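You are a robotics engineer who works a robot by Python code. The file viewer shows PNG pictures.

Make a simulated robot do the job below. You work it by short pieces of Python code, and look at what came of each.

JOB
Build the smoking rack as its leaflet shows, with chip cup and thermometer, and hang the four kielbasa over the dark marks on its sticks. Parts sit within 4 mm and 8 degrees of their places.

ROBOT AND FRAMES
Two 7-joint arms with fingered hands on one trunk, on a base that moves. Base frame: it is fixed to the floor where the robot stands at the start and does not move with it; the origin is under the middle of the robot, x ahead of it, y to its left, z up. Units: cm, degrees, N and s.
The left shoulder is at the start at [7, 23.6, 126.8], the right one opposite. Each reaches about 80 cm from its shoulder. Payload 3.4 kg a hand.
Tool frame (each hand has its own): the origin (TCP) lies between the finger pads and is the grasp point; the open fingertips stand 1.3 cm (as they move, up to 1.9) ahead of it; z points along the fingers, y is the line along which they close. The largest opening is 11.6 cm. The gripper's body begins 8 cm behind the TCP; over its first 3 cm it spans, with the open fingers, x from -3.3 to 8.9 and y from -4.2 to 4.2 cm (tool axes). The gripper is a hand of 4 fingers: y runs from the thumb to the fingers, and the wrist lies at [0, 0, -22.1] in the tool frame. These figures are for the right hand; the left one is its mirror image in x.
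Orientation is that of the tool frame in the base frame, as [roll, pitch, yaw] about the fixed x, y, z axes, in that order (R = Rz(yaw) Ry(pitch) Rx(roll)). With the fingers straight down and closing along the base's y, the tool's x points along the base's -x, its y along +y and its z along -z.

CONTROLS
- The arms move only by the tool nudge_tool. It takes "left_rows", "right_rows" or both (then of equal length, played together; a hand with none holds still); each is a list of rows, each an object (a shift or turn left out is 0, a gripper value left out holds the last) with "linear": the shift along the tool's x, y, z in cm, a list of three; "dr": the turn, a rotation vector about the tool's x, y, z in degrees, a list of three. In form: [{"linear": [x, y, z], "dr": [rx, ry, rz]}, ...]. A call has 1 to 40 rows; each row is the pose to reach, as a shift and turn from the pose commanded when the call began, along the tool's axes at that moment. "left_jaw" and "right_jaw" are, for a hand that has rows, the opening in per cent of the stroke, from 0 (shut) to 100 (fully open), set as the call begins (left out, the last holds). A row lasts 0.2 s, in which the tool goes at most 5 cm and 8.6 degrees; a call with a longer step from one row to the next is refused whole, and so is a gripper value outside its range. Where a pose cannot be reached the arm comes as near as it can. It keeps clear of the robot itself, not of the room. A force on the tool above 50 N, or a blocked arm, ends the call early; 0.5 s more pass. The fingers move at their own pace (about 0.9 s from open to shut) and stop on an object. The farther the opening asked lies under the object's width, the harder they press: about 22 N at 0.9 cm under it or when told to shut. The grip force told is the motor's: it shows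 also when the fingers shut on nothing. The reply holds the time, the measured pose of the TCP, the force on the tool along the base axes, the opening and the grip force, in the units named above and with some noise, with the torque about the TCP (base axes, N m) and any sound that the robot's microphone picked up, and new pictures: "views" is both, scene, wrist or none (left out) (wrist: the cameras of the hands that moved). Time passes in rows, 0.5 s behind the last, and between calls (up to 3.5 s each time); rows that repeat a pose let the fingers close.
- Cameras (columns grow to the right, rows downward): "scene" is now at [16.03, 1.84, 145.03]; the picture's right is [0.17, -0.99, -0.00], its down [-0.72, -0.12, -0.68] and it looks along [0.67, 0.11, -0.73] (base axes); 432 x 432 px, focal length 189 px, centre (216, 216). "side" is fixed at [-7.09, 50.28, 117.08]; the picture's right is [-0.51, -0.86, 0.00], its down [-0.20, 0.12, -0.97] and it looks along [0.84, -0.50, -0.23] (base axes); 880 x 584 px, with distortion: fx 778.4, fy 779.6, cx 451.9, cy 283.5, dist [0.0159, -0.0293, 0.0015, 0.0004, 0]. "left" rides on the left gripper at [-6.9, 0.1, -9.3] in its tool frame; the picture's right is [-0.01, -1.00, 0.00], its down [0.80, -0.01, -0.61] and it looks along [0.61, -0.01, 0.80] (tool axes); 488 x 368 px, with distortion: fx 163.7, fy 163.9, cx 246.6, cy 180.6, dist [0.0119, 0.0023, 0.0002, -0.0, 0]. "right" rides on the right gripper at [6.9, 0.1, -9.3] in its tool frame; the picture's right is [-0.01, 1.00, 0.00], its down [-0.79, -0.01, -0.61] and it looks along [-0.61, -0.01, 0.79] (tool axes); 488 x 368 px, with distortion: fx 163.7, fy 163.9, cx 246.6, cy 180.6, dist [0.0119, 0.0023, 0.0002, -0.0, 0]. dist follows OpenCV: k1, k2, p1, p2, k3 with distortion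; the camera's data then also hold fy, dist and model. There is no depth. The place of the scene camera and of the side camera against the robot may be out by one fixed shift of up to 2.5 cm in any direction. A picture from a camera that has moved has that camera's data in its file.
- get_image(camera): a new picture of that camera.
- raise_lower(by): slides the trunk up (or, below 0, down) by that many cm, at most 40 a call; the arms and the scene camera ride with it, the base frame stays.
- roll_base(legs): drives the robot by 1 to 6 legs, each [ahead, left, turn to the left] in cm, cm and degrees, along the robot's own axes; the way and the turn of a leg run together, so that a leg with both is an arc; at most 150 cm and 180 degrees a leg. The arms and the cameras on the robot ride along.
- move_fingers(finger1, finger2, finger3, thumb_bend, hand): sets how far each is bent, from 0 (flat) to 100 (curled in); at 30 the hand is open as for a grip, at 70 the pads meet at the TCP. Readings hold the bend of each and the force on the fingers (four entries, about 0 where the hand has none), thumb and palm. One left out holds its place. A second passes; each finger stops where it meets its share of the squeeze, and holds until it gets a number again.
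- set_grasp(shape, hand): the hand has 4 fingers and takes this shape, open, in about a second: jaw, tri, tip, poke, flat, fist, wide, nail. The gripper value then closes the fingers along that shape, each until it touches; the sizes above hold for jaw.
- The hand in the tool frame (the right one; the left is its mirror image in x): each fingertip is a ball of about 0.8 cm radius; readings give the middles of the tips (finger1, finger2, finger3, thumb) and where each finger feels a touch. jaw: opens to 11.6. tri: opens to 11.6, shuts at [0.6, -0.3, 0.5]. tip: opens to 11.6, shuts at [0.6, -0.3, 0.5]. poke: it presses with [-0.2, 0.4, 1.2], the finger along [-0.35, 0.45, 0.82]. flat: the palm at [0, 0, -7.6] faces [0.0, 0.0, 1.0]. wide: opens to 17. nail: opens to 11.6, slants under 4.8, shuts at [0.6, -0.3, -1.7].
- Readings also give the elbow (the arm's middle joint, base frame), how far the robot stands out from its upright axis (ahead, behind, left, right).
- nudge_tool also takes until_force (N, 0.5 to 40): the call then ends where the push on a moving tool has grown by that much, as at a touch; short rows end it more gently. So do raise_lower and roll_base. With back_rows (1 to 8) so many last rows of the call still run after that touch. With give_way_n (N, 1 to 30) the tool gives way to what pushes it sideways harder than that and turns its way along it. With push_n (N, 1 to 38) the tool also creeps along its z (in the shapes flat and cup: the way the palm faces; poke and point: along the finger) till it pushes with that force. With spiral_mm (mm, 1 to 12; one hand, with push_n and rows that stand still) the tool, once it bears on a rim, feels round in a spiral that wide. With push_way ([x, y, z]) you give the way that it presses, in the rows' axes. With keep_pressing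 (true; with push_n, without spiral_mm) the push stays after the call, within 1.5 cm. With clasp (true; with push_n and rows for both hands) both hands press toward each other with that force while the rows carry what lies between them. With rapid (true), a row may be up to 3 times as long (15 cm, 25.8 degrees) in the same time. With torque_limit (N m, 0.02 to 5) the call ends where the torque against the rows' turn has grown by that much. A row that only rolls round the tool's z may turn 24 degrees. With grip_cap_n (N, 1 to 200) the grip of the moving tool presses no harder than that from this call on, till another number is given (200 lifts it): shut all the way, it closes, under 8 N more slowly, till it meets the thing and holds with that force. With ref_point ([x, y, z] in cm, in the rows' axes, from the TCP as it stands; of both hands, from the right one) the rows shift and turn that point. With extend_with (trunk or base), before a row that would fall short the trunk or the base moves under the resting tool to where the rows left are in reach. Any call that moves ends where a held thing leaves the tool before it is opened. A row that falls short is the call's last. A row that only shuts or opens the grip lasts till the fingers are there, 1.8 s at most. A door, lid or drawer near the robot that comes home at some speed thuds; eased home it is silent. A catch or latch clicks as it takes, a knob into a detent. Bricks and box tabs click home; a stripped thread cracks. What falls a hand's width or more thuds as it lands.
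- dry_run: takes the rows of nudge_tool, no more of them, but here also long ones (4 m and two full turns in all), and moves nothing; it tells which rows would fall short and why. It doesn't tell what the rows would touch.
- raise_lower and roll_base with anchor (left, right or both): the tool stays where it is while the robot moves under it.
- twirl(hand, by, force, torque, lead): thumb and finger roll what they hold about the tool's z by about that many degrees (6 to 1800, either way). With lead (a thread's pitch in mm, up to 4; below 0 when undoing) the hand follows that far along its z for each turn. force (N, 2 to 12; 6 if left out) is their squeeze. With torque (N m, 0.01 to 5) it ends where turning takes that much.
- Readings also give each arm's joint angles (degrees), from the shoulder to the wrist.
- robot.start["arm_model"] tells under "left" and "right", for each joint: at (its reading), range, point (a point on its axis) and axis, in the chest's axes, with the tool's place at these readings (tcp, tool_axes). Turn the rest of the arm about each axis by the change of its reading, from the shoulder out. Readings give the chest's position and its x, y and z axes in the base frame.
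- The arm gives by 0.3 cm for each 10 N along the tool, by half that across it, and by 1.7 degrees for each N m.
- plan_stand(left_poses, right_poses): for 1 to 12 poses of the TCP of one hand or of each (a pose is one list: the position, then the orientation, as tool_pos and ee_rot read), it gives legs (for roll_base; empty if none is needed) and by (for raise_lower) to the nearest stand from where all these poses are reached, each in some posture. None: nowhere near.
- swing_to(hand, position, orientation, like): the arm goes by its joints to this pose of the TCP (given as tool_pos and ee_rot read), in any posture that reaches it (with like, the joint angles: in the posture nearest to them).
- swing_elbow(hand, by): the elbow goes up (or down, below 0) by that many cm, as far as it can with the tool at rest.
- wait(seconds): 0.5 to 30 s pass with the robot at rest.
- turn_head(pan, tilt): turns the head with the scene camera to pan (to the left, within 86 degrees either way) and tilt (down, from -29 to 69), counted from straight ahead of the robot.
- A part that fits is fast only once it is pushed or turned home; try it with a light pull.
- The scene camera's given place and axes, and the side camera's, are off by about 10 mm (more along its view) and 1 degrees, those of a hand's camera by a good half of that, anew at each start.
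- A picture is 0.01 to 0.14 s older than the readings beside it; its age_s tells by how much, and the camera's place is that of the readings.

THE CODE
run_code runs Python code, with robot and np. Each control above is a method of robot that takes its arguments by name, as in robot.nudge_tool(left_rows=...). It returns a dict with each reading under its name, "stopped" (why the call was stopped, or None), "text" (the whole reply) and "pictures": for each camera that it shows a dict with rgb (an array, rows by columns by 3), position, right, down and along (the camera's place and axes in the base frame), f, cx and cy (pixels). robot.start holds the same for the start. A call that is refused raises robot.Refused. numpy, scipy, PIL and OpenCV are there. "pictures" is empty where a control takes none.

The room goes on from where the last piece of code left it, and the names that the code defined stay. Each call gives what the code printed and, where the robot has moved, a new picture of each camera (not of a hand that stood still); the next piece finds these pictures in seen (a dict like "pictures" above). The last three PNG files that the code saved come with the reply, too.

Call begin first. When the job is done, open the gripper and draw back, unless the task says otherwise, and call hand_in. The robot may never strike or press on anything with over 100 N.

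Request:
begin()

```text
The code runs in /workdir/runs/start0.
time_s: 0.0
left_tool_pos: [49.0, 21.07, 113.45]
left_ee_rot: [-180.0, 0.0, 180.0]
left_force: [-0.1, 0.3, -0.7]
left_moment: [-0.01, 0.01, -0.02]
left_width: 11.58
left_grasp_force: 0.1
left_shape: jaw
left_bend: [30.0, 30.0, 30.0, 30.0]
left_finger forces: [0.0, 0.1, 0.0, 0.0, 0.0, 0.0]
left_fingertips: [[-1.87, 6.56, 0.45], [1.91, 6.65, 0.48], [1.95, -6.57, 0.54], [-1.92, -6.61, 0.47]]
left_joint angles: [84.9, 45.7, -67.8, 96.9, -91.5, 108.7, -39.7]
left_elbow: [27.7, 41.3, 126.16]
right_tool_pos: [51.48, -15.45, 118.5]
right_ee_rot: [-180.0, 0.0, -180.0]
right_force: [0.1, -0.4, 0.3]
right_moment: [-0.04, -0.03, -0.02]
right_width: 11.6
right_grasp_force: 0.0
right_shape: jaw
right_bend: [30.0, 30.0, 30.0, 30.0]
right_finger forces: [0.0, 0.0, 0.0, 0.0, 0.0, 0.1]
right_fingertips: [[1.85, 6.68, 0.51], [-1.82, 6.59, 0.54], [-1.88, -6.67, 0.5], [1.85, -6.6, 0.47]]
right_joint angles: [96.7, 33.0, -74.4, 83.2, -86.5, 109.7, 141.6]
right_elbow: [31.4, -36.4, 130.44]
trunk travel left (down, up): [-77.5, 16.5]
robot x, y, heading: [-0.21, 0.12, -0.3]
stands out: [58.6, 26.3, 48.7, 43.4]
chest position: [0.53, 0.09, 126.74]
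chest axes: [[1.0, 0.0, -0.0032], [0.0, 1.0, -0.0002], [0.0032, 0.0002, 1.0]]
head pan, tilt: [9.7, 46.9]
at 0 s; pictures: scene, right, left, side
```

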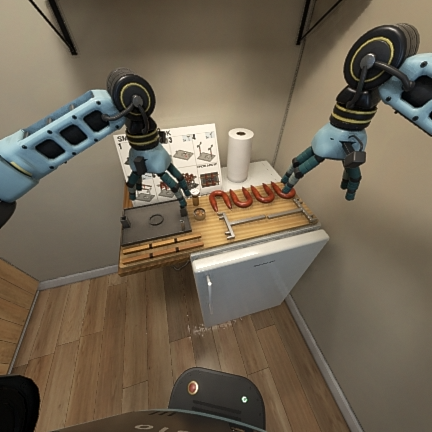

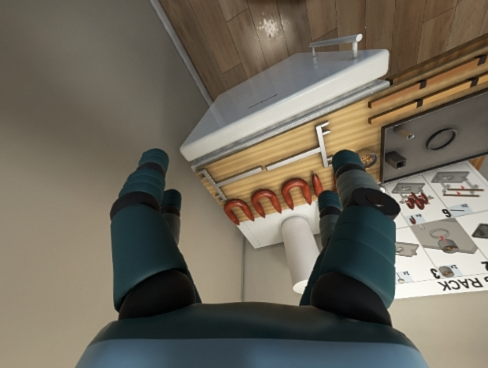

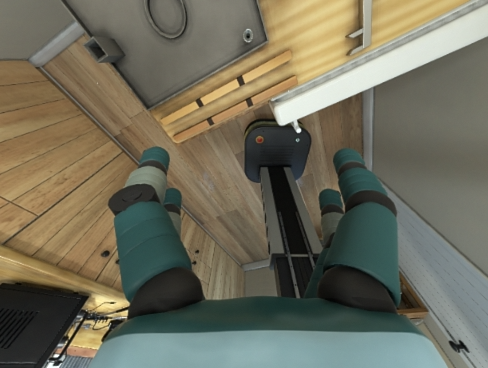

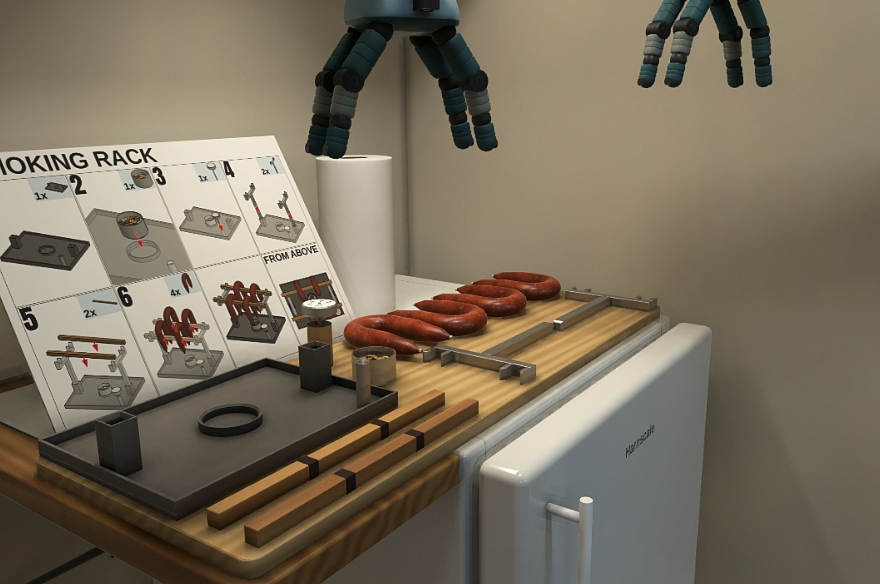

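```python
import numpy as np, cv2, json
from PIL import Image
print(robot.start.keys())
print(robot.start['text'][:3000] if 'text' in robot.start else '')
P=robot.start['pictures']
for k,v in P.items():
    print(k,{a:(b if a!='rgb' else b.shape) for a,b in v.items()})
print(robot.start['arm_model'])
def crop(p,box,s,name):
    im=p['rgb'] if isinstance(p,dict) else p
    x0,y0,x1,y1=box
    c=cv2.resize(np.ascontiguousarray(im[y0:y1,x0:x1]),None,fx=s,fy=s,interpolation=cv2.INTER_CUBIC)
    Image.fromarray(c).save(name)
crop(P['side'],(0,120,380,440),3.5,'a.png')
crop(P['side'],(280,240,700,440),3,'b.png')
crop(P['scene'],(100,110,340,290),5,'c.png')
```

```text
dict_keys(['stopped', 'text', 'time_s', 'left_tool_pos', 'left_ee_rot', 'left_force', 'left_moment', 'left_width', 'left_grasp_force', 'left_shape', 'left_bend', 'left_finger forces', 'left_fingertips', 'left_joint angles', 'left_elbow', 'right_tool_pos', 'right_ee_rot', 'right_force', 'right_moment', 'right_width', 'right_grasp_force', 'right_shape', 'right_bend', 'right_finger forces', 'right_fingertips', 'right_joint angles', 'right_elbow', 'trunk travel left (down, up)', 'robot x, y, heading', 'stands out', 'chest position', 'chest axes', 'head pan, tilt', 'pictures', 'arm_model'])
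time_s: 0.0
left_tool_pos: [49.0, 21.07, 113.45]
left_ee_rot: [-180.0, 0.0, 180.0]
left_force: [-0.1, 0.3, -0.7]
left_moment: [-0.01, 0.01, -0.02]
left_width: 11.58
left_grasp_force: 0.1
left_shape: jaw
left_bend: [30.0, 30.0, 30.0, 30.0]
left_finger forces: [0.0, 0.1, 0.0, 0.0, 0.0, 0.0]
left_fingertips: [[-1.87, 6.56, 0.45], [1.91, 6.65, 0.48], [1.95, -6.57, 0.54], [-1.92, -6.61, 0.47]]
left_joint angles: [84.9, 45.7, -67.8, 96.9, -91.5, 108.7, -39.7]
left_elbow: [27.7, 41.3, 126.16]
right_tool_pos: [51.48, -15.45, 118.5]
right_ee_rot: [-180.0, 0.0, -180.0]
right_force: [0.1, -0.4, 0.3]
right_moment: [-0.04, -0.03, -0.02]
right_width: 11.6
right_grasp_force: 0.0
right_shape: jaw
right_bend: [30.0, 30.0, 30.0, 30.0]
right_finger forces: [0.0, 0.0, 0.0, 0.0, 0.0, 0.1]
right_fingertips: [[1.85, 6.68, 0.51], [-1.82, 6.59, 0.54], [-1.88, -6.67, 0.5], [1.85, -6.6, 0.47]]
right_joint angles: [96.7, 33.0, -74.4, 83.2, -86.5, 109.7, 141.6]
right_elbow: [31.4, -36.4, 130.44]
trunk travel left (down, up): [-77.5, 16.5]
robot x, y, heading: [-0.21, 0.12, -0.3]
stands out: [58.6, 26.3, 48.7, 43.4]
chest position: [0.53, 0.09, 126.74]
chest axes: [[1.0, 0.0, -0.0032], [0.0, 1.0, -0.0002], [0.0032, 0.0002, 1.0]]
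head pan, tilt: [9.7, 46.9]
scene {'position': array([ 16.03,   1.84, 145.03]), 'right': array([ 1.684e-01, -9.857e-01, -3.000e-04]), 'down': array([-0.7225, -0.1233, -0.6803]), 'along': array([ 0.6705,  0.1148, -0.7329]), 'f': 189.3, 'cx': 216.0, 'cy': 216.0, 'age_s': 0.092, 'rgb': (432, 432, 3)}
right {'position': array([ 44.73, -15.69, 127.9 ]), 'right': array([ 9.1e-03,  1.0e+00, -3.0e-04]), 'down': array([ 0.7953, -0.007 ,  0.6061]), 'along': array([ 0.6061, -0.0057, -0.7954]), 'f': 163.7, 'cx': 246.6, 'cy': 180.6, 'fy': 163.9, 'dist': array([ 0.0119,  0.0023,  0.0002, -0.    ,  0.    ]), 'model': 'radial', 'age_s': 0.077, 'rgb': (368, 488, 3)}
left {'position': array([ 55.86,  21.2 , 122.69]), 'right': array([ 8.5e-03, -1.0e+00,  5.0e-04]), 'down': array([-0.7936, -0.0063,  0.6085]), 'along': array([-0.6085, -0.0056, -0.7936]), 'f': 163.7, 'cx': 246.6, 'cy': 180.6, 'fy': 163.9, 'dist': array([ 0.0119,  0.0023,  0.0002, -0.    ,  0.    ]), 'model': 'radial', 'age_s': 0.09, 'rgb': (368, 488, 3)}
side {'position': array([ -7.09,  50.28, 117.08]), 'right': array([-0.5104, -0.8599,  0.    ]), 'down': array([-0.1961,  0.1164, -0.9737]), 'along': array([ 0.8373, -0.497 , -0.228 ]), 'f': 778.4, 'cx': 451.9, 'cy': 283.5, 'fy': 779.6, 'dist': array([ 0.0159, -0.0293,  0.0015,  0.0004,  0.    ]), 'model': 'radial', 'age_s': 0.106, 'rgb': (584, 880, 3)}
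{'left': {'at': [84.93, 45.71, -67.82, 96.91, -91.49, 108.75, -39.73], 'range': [[-66.0, 170.0], [-23.0, 147.0], [-147.0, 147.0], [2.0, 144.0], [-164.0, 164.0], [-115.0, 115.0], [-172.0, 172.0]], 'point': [[6.59, 16.89, 0.03], [6.59, 23.58, 0.04], [12.3, 29.45, -0.45], [27.61, 41.3, -0.67], [35.69, 36.04, 2.42], [48.15, 21.01, 9.11], [48.18, 21.01, 3.61]], 'axis': [[0.0, -1.0, -0.0002], [0.0852, -0.0002, 0.9964], [-0.6958, -0.7158, 0.0593], [0.1903, -0.2634, -0.9457], [-0.6038, 0.7282, -0.3243], [0.7689, 0.6394, 0.0042], [-0.0052, -0.0003, 1.0]], 'slides': [False, False, False, False, False, False, False], 'tcp': [48.26, 21.02, -13.03], 'tool_axes': [[-1.0, -0.0002, -0.0052], [-0.0002, 1.0, 0.0003], [0.0052, 0.0003, -1.0]]}, 'right': {'at': [96.69, 32.99, -74.35, 83.2, -86.55, 109.7, 141.58], 'range': [[-66.0, 170.0], [-23.0, 147.0], [-147.0, 147.0], [2.0, 144.0], [-164.0, 164.0], [-115.0, 115.0], [-172.0, 172.0]], 'point': [[6.59, -16.95, 0.03], [6.59, -23.64, 0.02], [13.42, -28.11, 0.85], [30.76, -36.22, 3.72], [38.64, -30.88, 7.2], [50.68, -15.66, 14.22], [50.71, -15.66, 8.72]], 'axis': [[0.0, -1.0, -0.0002], [0.1198, 0.0002, -0.9928], [0.8327, -0.5445, 0.1003], [-0.2611, -0.2265, 0.9384], [0.5834, 0.7374, 0.3404], [-0.7833, 0.6216, -0.0038], [0.0052, 0.0004, -1.0]], 'slides': [False, False, False, False, False, False, False], 'tcp': [50.79, -15.65, -7.92], 'tool_axes': [[-1.0, 0.0001, -0.0052], [0.0001, 1.0, 0.0004], [0.0052, 0.0004, -1.0]]}}
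at 0 s; pictures: a.png, b.png, c.png
```

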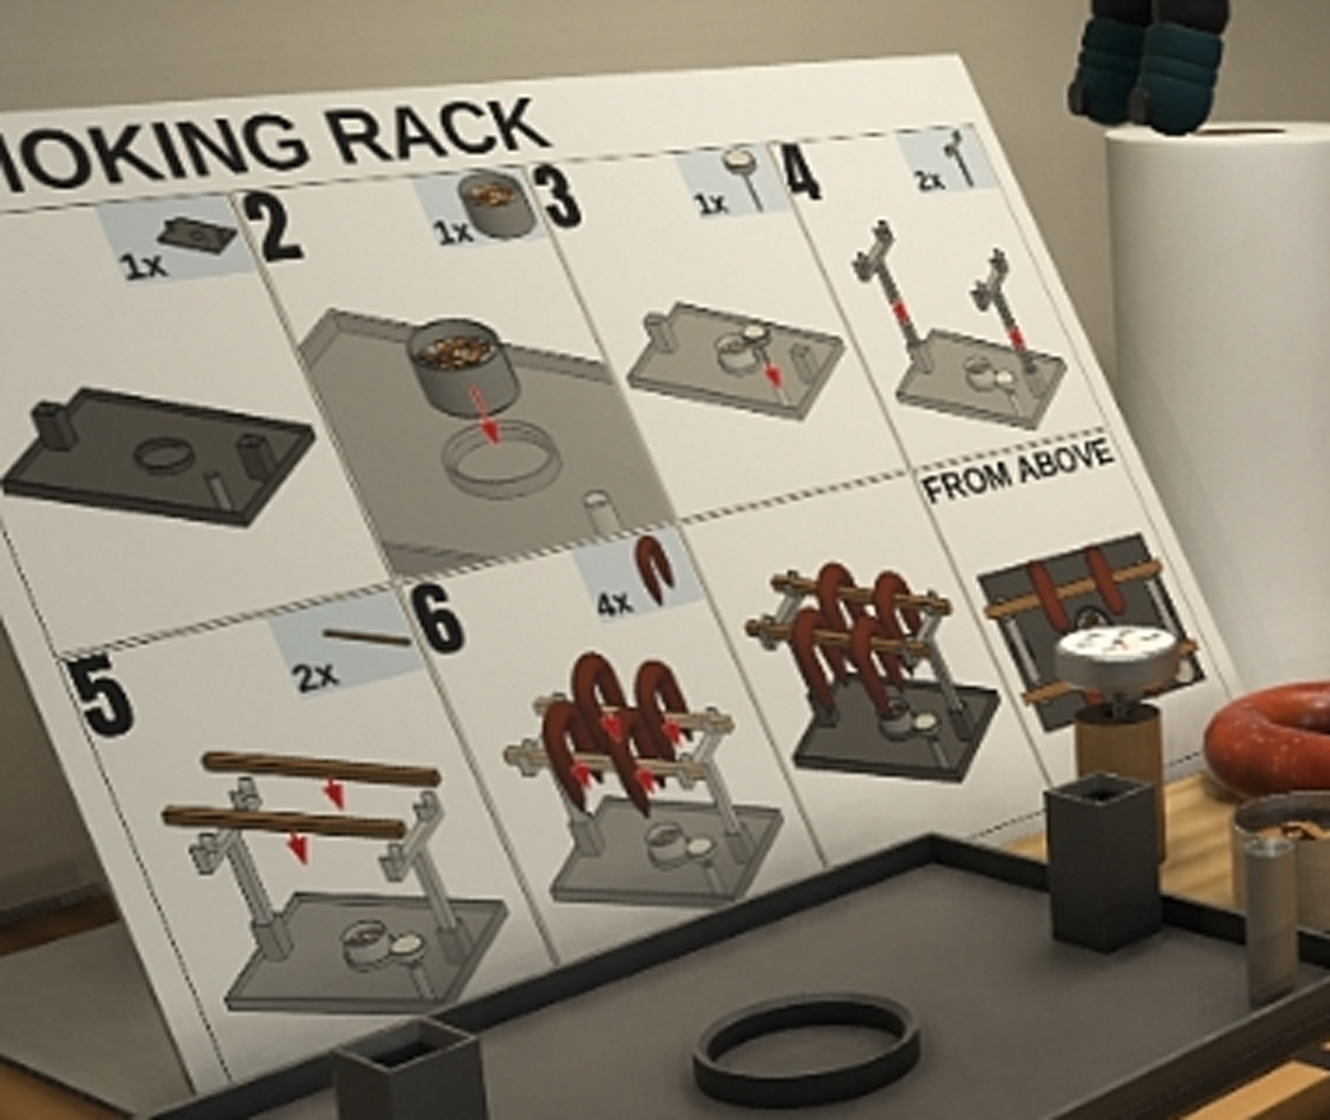

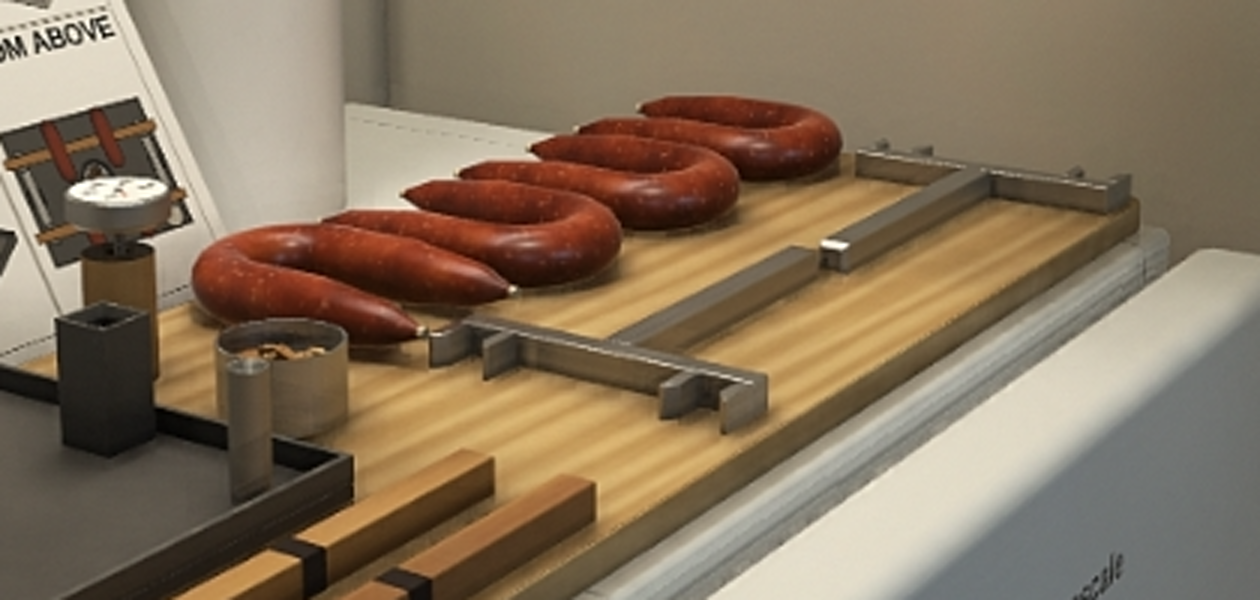

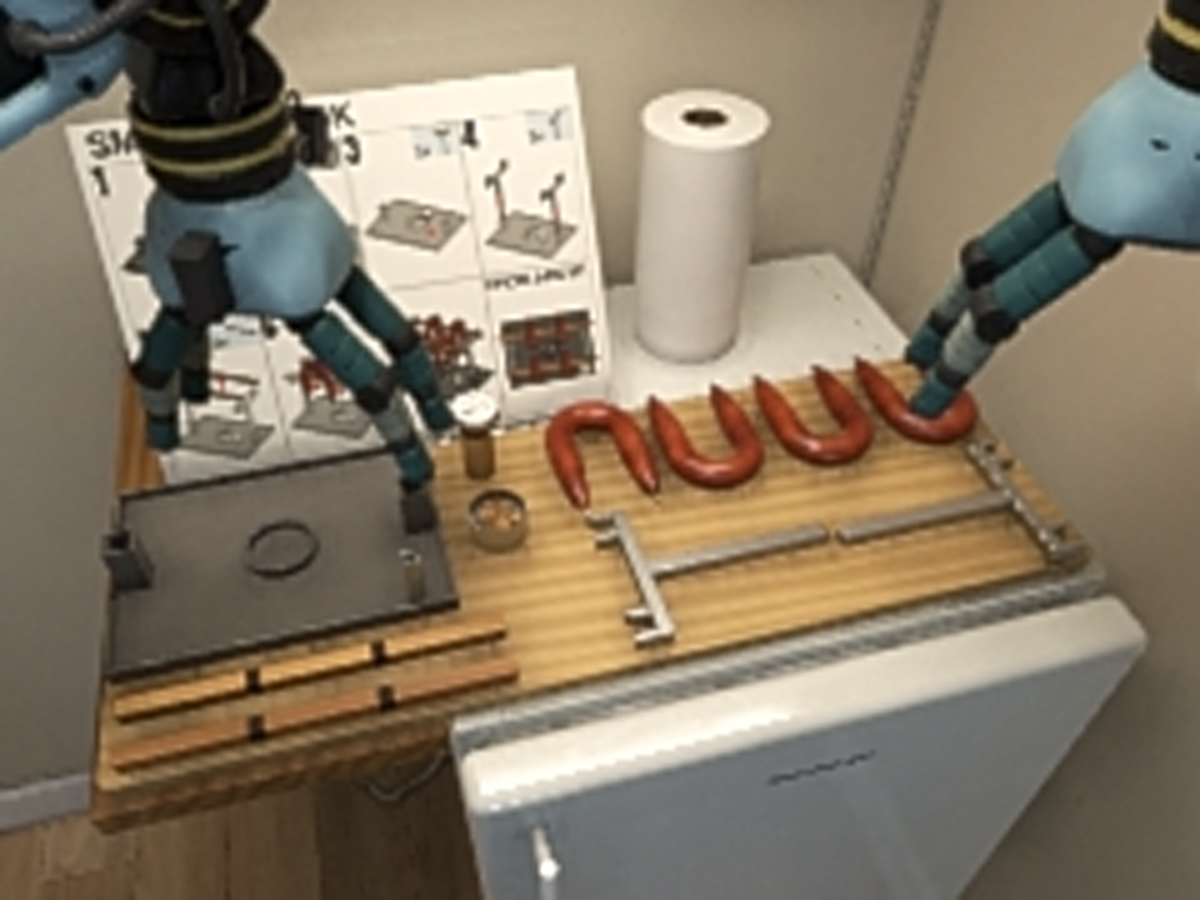

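```python
from scipy.spatial.transform import Rotation as Rot
from scipy.optimize import least_squares
np.set_printoptions(precision=2,suppress=True,linewidth=160)
def camR(p):
    R=np.array([p['right'],p['down'],p['along']],float)
    u,s,vt=np.linalg.svd(R); return u@vt
def camK(p):
    return np.array([[p['f'],0,p['cx']],[0,p.get('fy',p['f']),p['cy']],[0,0,1.]]), np.array(p.get('dist',np.zeros(5)),float)
def ray(p,uv):
    K,d=camK(p)
    n=cv2.undistortPoints(np.array(uv,float).reshape(1,1,2),K,d).ravel()
    v=camR(p).T@np.array([n[0],n[1],1]); return np.array(p['position'],float),v/np.linalg.norm(v)
def proj(p,X):
    K,d=camK(p); X=np.atleast_2d(np.array(X,float))
    Xc=(X-p['position'])@camR(p).T
    uv,_=cv2.projectPoints(Xc,np.zeros(3),np.zeros(3),K,d)
    return uv.reshape(-1,2)
def onz(p,uv,z):
    o,v=ray(p,uv); return o+v*(z-o[2])/v[2]
def tri(obs):
    A=np.zeros((3,3));b=np.zeros(3)
    for p,uv in obs:
        o,v=ray(p,uv); M=np.eye(3)-np.outer(v,v);A+=M;b+=M@o
    X=np.linalg.solve(A,b)
    return X,[float(np.round(np.linalg.norm(proj(p,X)[0]-uv),1)) for p,uv in obs]
S0=P['scene'];D0=P['side'];R0=P['right'];L0=P['left']
def sc(x,y): return (100+(x+.5)/5-.5,110+(y+.5)/5-.5)
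def sb(x,y): return (280+(x+.5)/3-.5,240+(y+.5)/3-.5)
print('ring',tri([(S0,sc(283,545)),(D0,(230,415))]))
print('thermo top',tri([(S0,sc(474,408)),(D0,sb(117,190))]))
print('cup top',tri([(S0,sc(497,510)),(D0,sb(281,335))]))
print('tube top',tri([(S0,sc(410,556)),(D0,sb(249,367))]))
print('sockL top',tri([(S0,sc(118,542)),(D0,(116,418))]))
print('stick1 right end',tri([(S0,sc(503,625)),(D0,sb(478,455))]))
print('stick2 right end',tri([(S0,sc(515,668)),(D0,sb(582,480))]))
print('saus tip',tri([(S0,sc(585,508)),(D0,sb(422,332))]))
print('saus tip',tri([(S0,sc(657,495)),(D0,sb(512,291))]))
print('post 2 end',tri([(S0,sc(840,533)),(D0,sb(835,245))]))
print('towel top',tri([(S0,sc(705,117)),(D0,(354,157))]))
print('leaflet corner',tri([(S0,sc(574,68)),(D0,(274,136))]))
```

```text
ring (array([61.64, 33.64, 88.96]), [0.7, 3.0])
thermo top (array([73.11, 20.3 , 95.38]), [0.9, 3.3])
cup top (array([66.09, 17.02, 91.16]), [1.0, 3.7])
tube top (array([58.67, 21.62, 92.99]), [1.3, 4.9])
sockL top (array([56.88, 43.78, 92.61]), [0.8, 3.5])
stick1 right end (array([56.44, 14.44, 89.28]), [1.1, 4.1])
stick2 right end (array([52.8 , 12.72, 89.31]), [1.3, 4.7])
saus tip (array([68.57, 10.24, 89.65]), [1.8, 6.2])
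saus tip (array([71.07,  4.69, 89.7 ]), [1.6, 5.3])
post 2 end (array([ 68.97, -10.03,  89.97]), [1.7, 5.3])
towel top (array([ 97.48,   4.89, 109.57]), [1.0, 3.0])
leaflet corner (array([ 97.91,  16.34, 112.74]), [0.9, 2.8])
at 0 s; pictures: none, as the robot has not moved
```

```python
def topview(p,z,xr=(35,105),yr=(-45,60),s=10,grid=True,step=10):
    W=int((yr[1]-yr[0])*s);H=int((xr[1]-xr[0])*s)
    ys=yr[1]-(np.arange(W)+.5)/s; xs=xr[1]-(np.arange(H)+.5)/s
    X,Y=np.meshgrid(xs,ys,indexing='ij')
    pts=np.stack([X,Y,np.full_like(X,z)],-1).reshape(-1,3)
    Xc=(pts-p['position'])@camR(p).T
    K,d=camK(p)
    x=Xc[:,0]/Xc[:,2];y=Xc[:,1]/Xc[:,2];r2=x*x+y*y
    k=1+d[0]*r2+d[1]*r2*r2
    u=K[0,0]*(x*k+2*d[2]*x*y+d[3]*(r2+2*x*x))+K[0,2]; v=K[1,1]*(y*k+d[2]*(r2+2*y*y)+2*d[3]*x*y)+K[1,2]
    bad=(Xc[:,2]<=0.1)|(r2>6); u[bad]=-10
    im=cv2.remap(np.ascontiguousarray(p['rgb']),u.reshape(H,W).astype('f4'),v.reshape(H,W).astype('f4'),cv2.INTER_CUBIC)
    if grid:
        ov=im.copy()
        for gx in np.arange(np.ceil(xr[0]/step)*step,xr[1],step):
            r=int((xr[1]-gx)*s);cv2.line(ov,(0,r),(W,r),(0,255,255),1);cv2.putText(im,'%g'%gx,(2,r-2),0,.45,(0,255,255),1);cv2.putText(ov,'%g'%gx,(2,r-2),0,.45,(0,255,255),1)
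        for gy in np.arange(np.ceil(yr[0]/step)*step,yr[1],step):
            c=int((yr[1]-gy)*s);cv2.line(ov,(c,0),(c,H),(0,255,255),1);cv2.putText(im,'%g'%gy,(c+2,12),0,.45,(0,255,255),1);cv2.putText(ov,'%g'%gy,(c+2,12),0,.45,(0,255,255),1)
        im=cv2.addWeighted(im,.7,ov,.3,0)
    return im
def save(im,name): Image.fromarray(im).save(name)
save(topview(S0,88),'a.png');save(topview(R0,88),'b.png');save(topview(L0,88),'c.png')
```

```text
at 0 s; pictures: a.png, b.png, c.png
```

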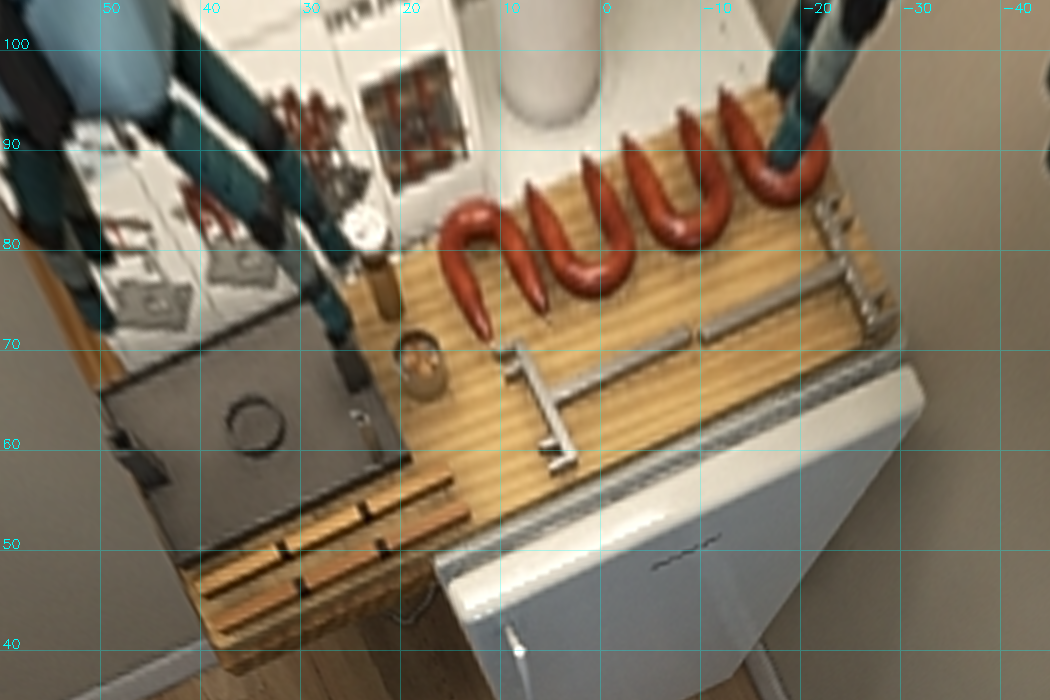

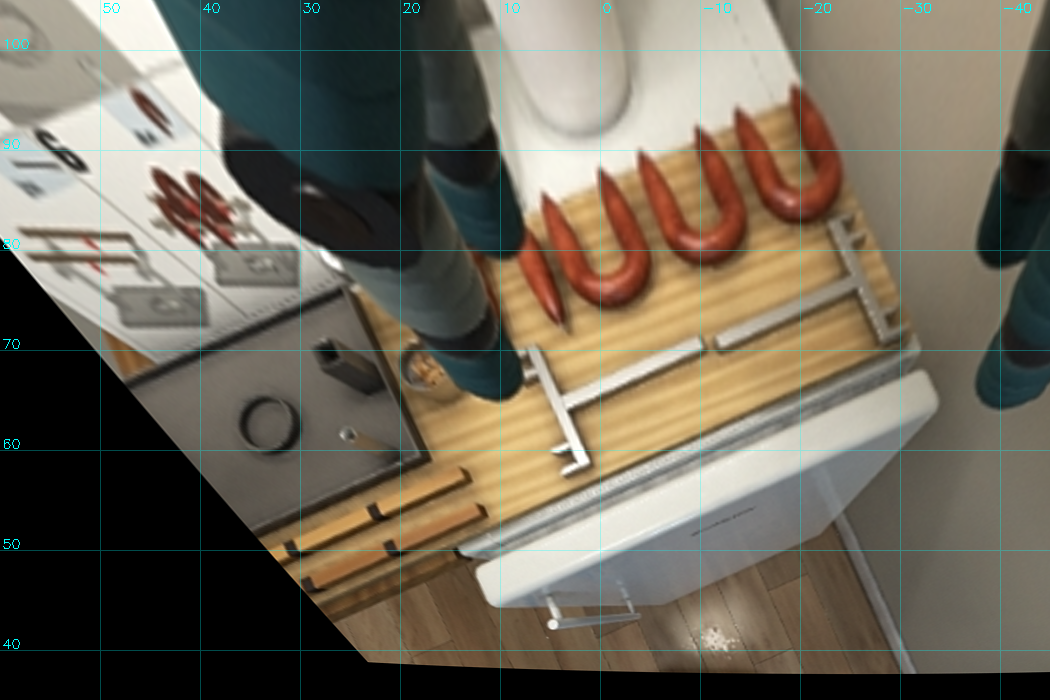

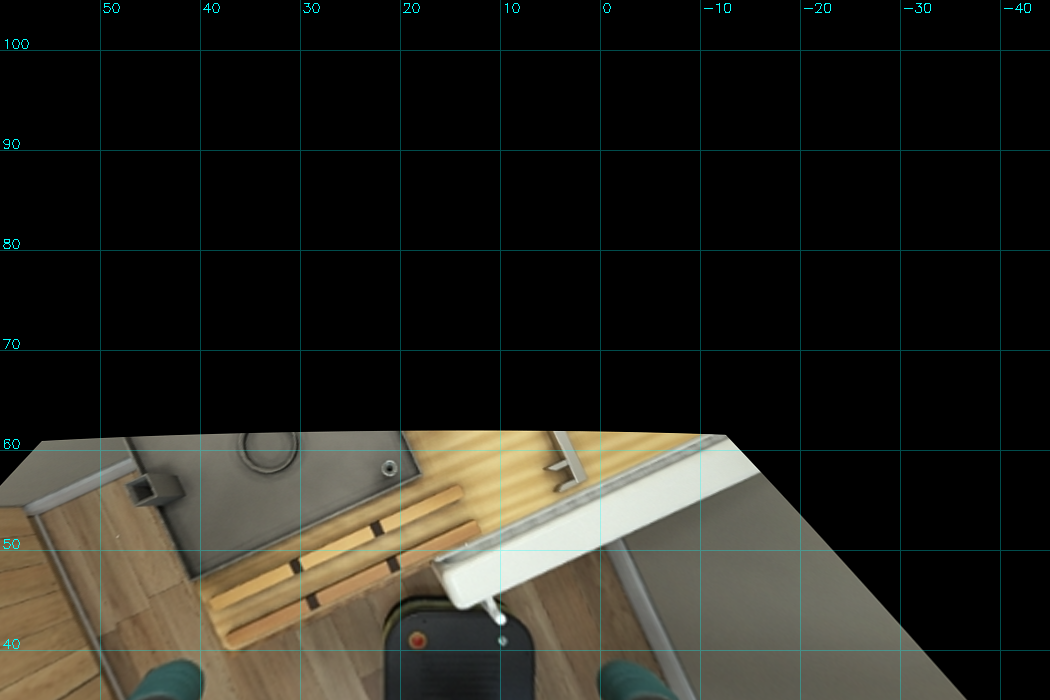

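```python
import time
looks=[]
for pan,tilt in [(24,5),(-50,20),(86,25),(-86,45),(75,60),(24,50)]:
    r=robot.turn_head(pan=pan,tilt=tilt); looks.append(r['pictures']['scene'])
im=np.vstack([np.hstack([l['rgb'] for l in looks[:3]]),np.hstack([l['rgb'] for l in looks[3:]])])
save(im,'a.png')
print(r['text'])
```

```text
time_s: 13.4
left_tool_pos: [48.98, 21.07, 113.42]
left_ee_rot: [-180.0, 0.0, 180.0]
left_force: [0.3, 0.4, 0.7]
left_moment: [0.0, 0.03, 0.0]
left_width: 11.58
left_grasp_force: 0.1
left_shape: jaw
left_bend: [30.0, 30.0, 30.0, 30.0]
left_finger forces: [0.0, 0.1, 0.0, 0.0, 0.1, 0.1]
left_fingertips: [[-1.87, 6.56, 0.45], [1.91, 6.65, 0.48], [1.95, -6.57, 0.54], [-1.92, -6.61, 0.47]]
left_joint angles: [84.9, 45.7, -67.8, 96.9, -91.5, 108.8, -39.7]
left_elbow: [27.94, 41.5, 125.84]
right_tool_pos: [51.47, -15.45, 118.48]
right_ee_rot: [-180.0, 0.0, -180.0]
right_force: [-0.3, -0.2, 0.2]
right_moment: [0.02, 0.02, -0.01]
right_width: 11.6
right_grasp_force: 0.1
right_shape: jaw
right_bend: [30.0, 30.0, 30.0, 30.0]
right_finger forces: [0.0, 0.1, 0.0, 0.1, 0.0, 0.0]
right_fingertips: [[1.85, 6.68, 0.51], [-1.82, 6.59, 0.54], [-1.88, -6.67, 0.5], [1.85, -6.6, 0.47]]
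right_joint angles: [96.7, 33.0, -74.4, 83.2, -86.5, 109.7, 141.6]
right_elbow: [31.16, -36.11, 130.31]
trunk travel left (down, up): [-77.5, 16.5]
robot x, y, heading: [-0.21, 0.12, -0.3]
stands out: [58.6, 26.3, 48.7, 43.4]
chest position: [0.53, 0.1, 126.74]
chest axes: [[1.0, 0.0, -0.0032], [0.0, 1.0, -0.0003], [0.0032, 0.0003, 1.0]]
head pan, tilt: [24.1, 49.9]
at 13 s; pictures: scene, side, a.png
```

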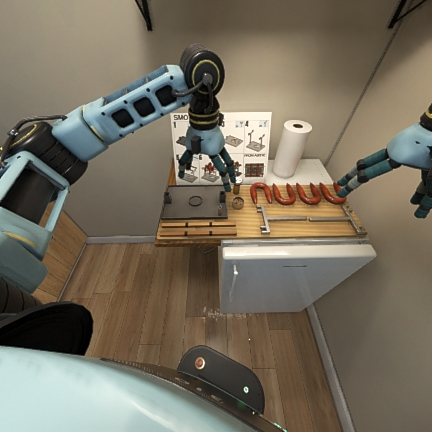

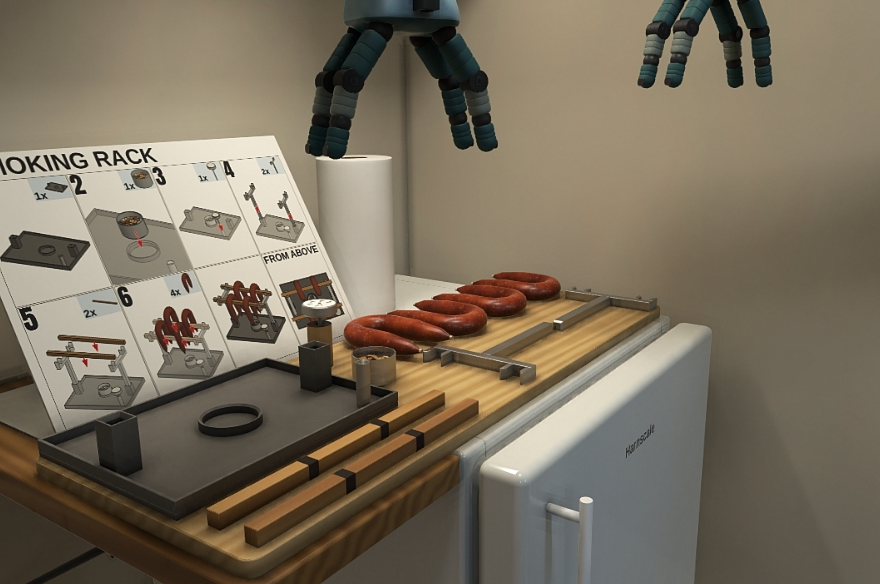

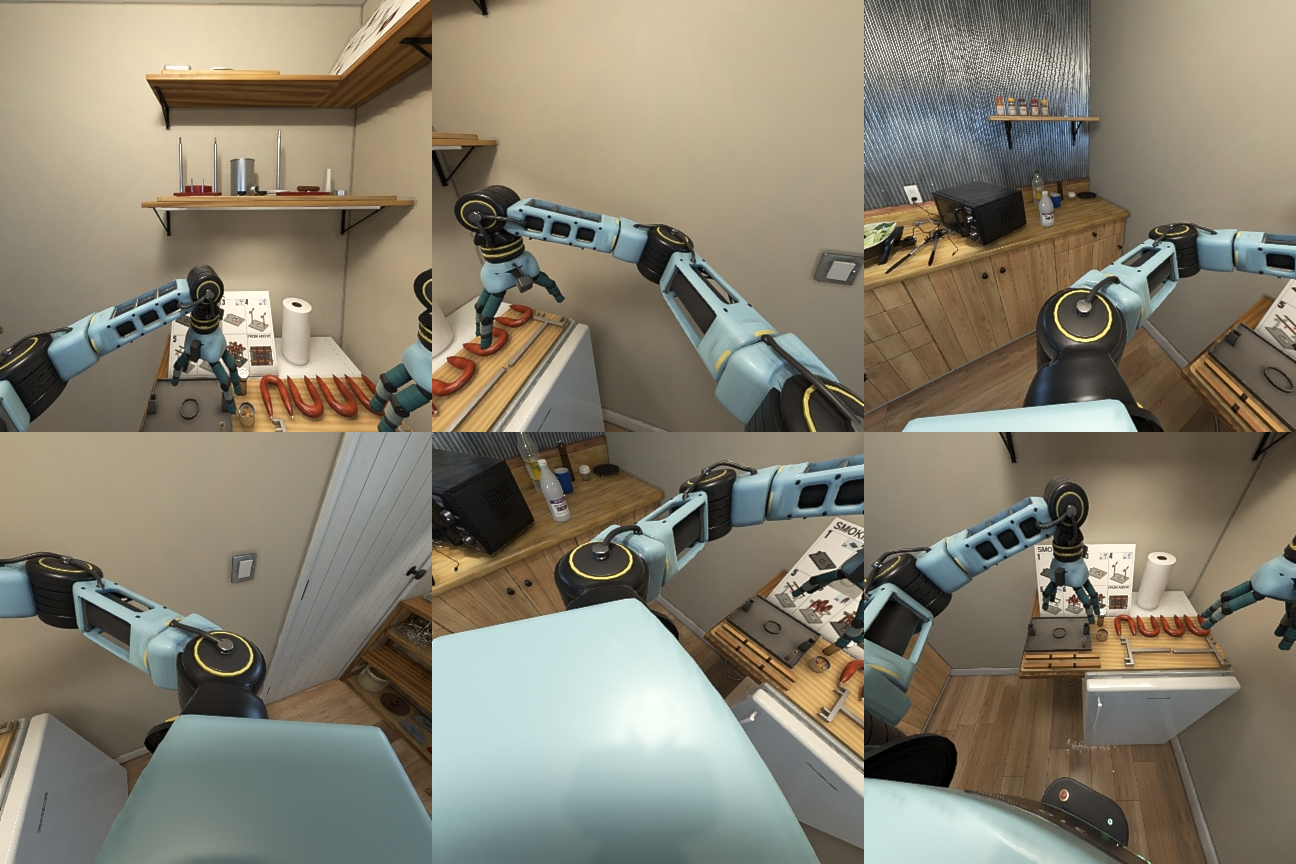

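```python
TH=24.0
def Rz(a): return Rot.from_euler('z',a,degrees=True).as_matrix()
def Rx(a): return Rot.from_euler('x',a,degrees=True).as_matrix()
def Ry(a): return Rot.from_euler('y',a,degrees=True).as_matrix()
WB=Rz(TH)   # work -> base
def b2w(X): return np.asarray(X,float)@WB
def w2b(X): return np.asarray(X,float)@WB.T
def wp(p):
    q=dict(p)
    for k in ('position','right','down','along'): q[k]=b2w(p[k])
    return q
l=wp(looks[5])
save(topview(l,0,xr=(-20,130),yr=(-100,120),s=5),'a.png')
save(topview(l,88,xr=(35,110),yr=(-70,35),s=10),'b.png')
l0=wp(looks[0]); l1=wp(looks[1])
for n,uv in [('shelf L',(141,206)),('shelf R',(414,205)),('bracket low L',(170,235)),('bracket low R',(342,234))]:
    o,v=ray(l0,uv); print(n,[o+v*(U-o[0])/v[0] for U in (80,90,105)])
```

```text
shelf L [array([ 80.  ,  22.29, 151.94]), array([ 90.  ,  26.26, 151.58]), array([105.  ,  32.21, 151.03])]
shelf R [array([ 80.  , -66.68, 152.17]), array([ 90.  , -77.12, 151.85]), array([105.  , -92.78, 151.36])]
bracket low L [array([ 80.  ,  13.05, 142.35]), array([ 90.  ,  15.52, 140.43]), array([105.  ,  19.22, 137.56])]
bracket low R [array([ 80.  , -43.79, 142.63]), array([ 90.  , -50.52, 140.75]), array([105.  , -60.62, 137.95])]
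at 13 s; pictures: a.png, b.png
```

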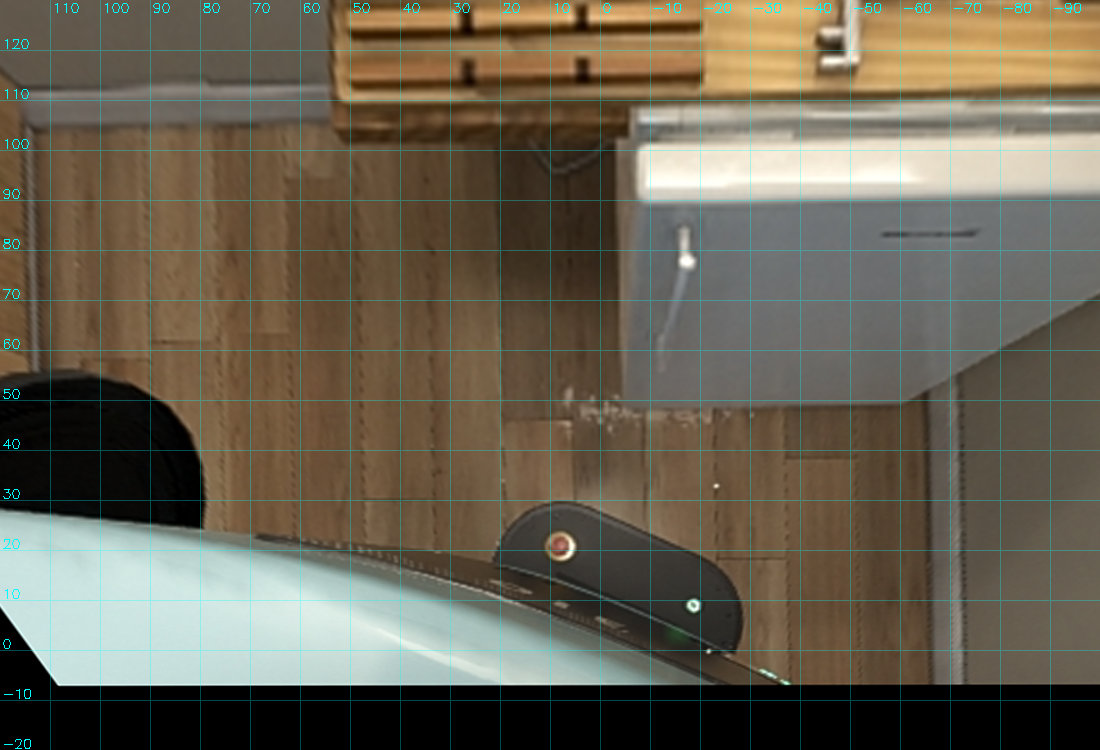

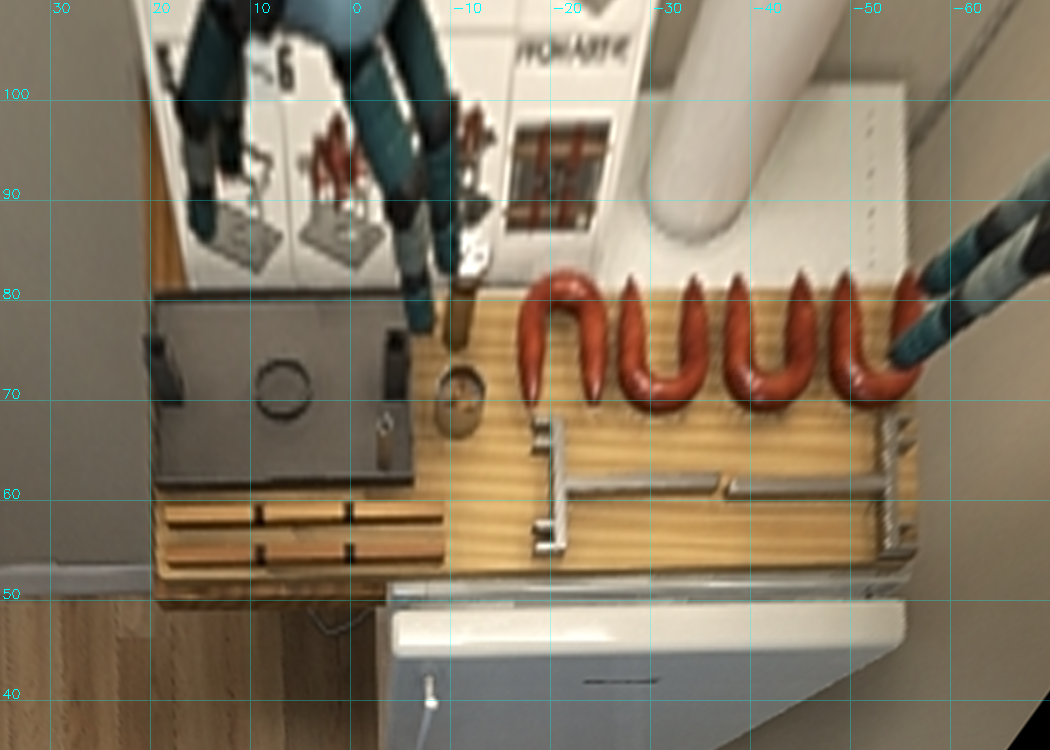

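```python
def brief(r,hands=('left','right')):
    print('stopped:',r['stopped'],'t',r['time_s'],'base',r['robot x, y, heading'],'W',b2w([*r['robot x, y, heading'][:2],0])[:2],'chestz',r['chest position'][2])
    for h in hands:
        p,R=wpose(r,h)
        print(' ',h,'pos',p,'x',R[:,0],'z',R[:,2],'F',b2w(r[h+'_force']),'M',b2w(r[h+'_moment']),'w',r[h+'_width'],'g',r[h+'_grasp_force'])
        print('     elbow',b2w(r[h+'_elbow']),'q',r[h+'_joint angles'])
    for k in r:
        if k not in robot.start and k!='pictures': print('  ',k,':',r[k])
def wpose(r,h):
    return b2w(r[h+'_tool_pos']), WB.T@Rot.from_euler('xyz',r[h+'_ee_rot'],degrees=True).as_matrix()
r=robot.roll_base(legs=[[0,0,24],[10,-10,0]]); brief(r)
r=robot.turn_head(pan=0,tilt=69); brief(r)
l=wp(r['pictures']['scene'])
save(topview(l,0,xr=(0,110),yr=(-90,60),s=6),'a.png')
```

```text
stopped: None t 16.8 base [13.13, -5.33, 23.4] W [  9.83 -10.21] chestz 126.89
  left pos [ 59.07  10.41 113.5 ] x [-1.    0.01  0.  ] z [-0.  0. -1.] F [ 0.09 -0.04 -0.3 ] M [-0.01  0.01 -0.05] w 11.58 g 0.1
     elbow [ 38.28  30.84 126.25] q [84.9, 45.7, -67.8, 97.0, -91.5, 108.8, -39.7]
  right pos [ 61.1  -26.35 118.55] x [-1.    0.01  0.  ] z [-0.  0. -1.] F [0.16 0.37 0.1 ] M [-0.04  0.02  0.03] w 11.6 g 0.1
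     elbow [ 40.73 -46.82 130.54] q [96.7, 33.0, -74.3, 83.2, -86.5, 109.7, 141.6]
stopped: None t 18.0 base [13.13, -5.33, 23.4] W [  9.83 -10.21] chestz 126.85
  left pos [ 59.16  10.25 113.47] x [-1.    0.01  0.  ] z [-0.  0. -1.] F [ 0.7  -0.64 -0.6 ] M [-0.   -0.01  0.01] w 11.58 g 0.1
     elbow [ 38.54  30.78 125.99] q [84.9, 45.7, -67.8, 96.9, -91.5, 108.8, -39.7]
  right pos [ 61.31 -26.27 118.53] x [-1.    0.01  0.  ] z [-0.  0. -1.] F [ 0.58  1.06 -0.6 ] M [ 0.02 -0.02  0.02] w 11.6 g 0.0
     elbow [ 41.01 -46.95 130.56] q [96.7, 33.0, -74.4, 83.2, -86.5, 109.7, 141.6]
at 18 s; pictures: scene, right, left, side, a.png
```

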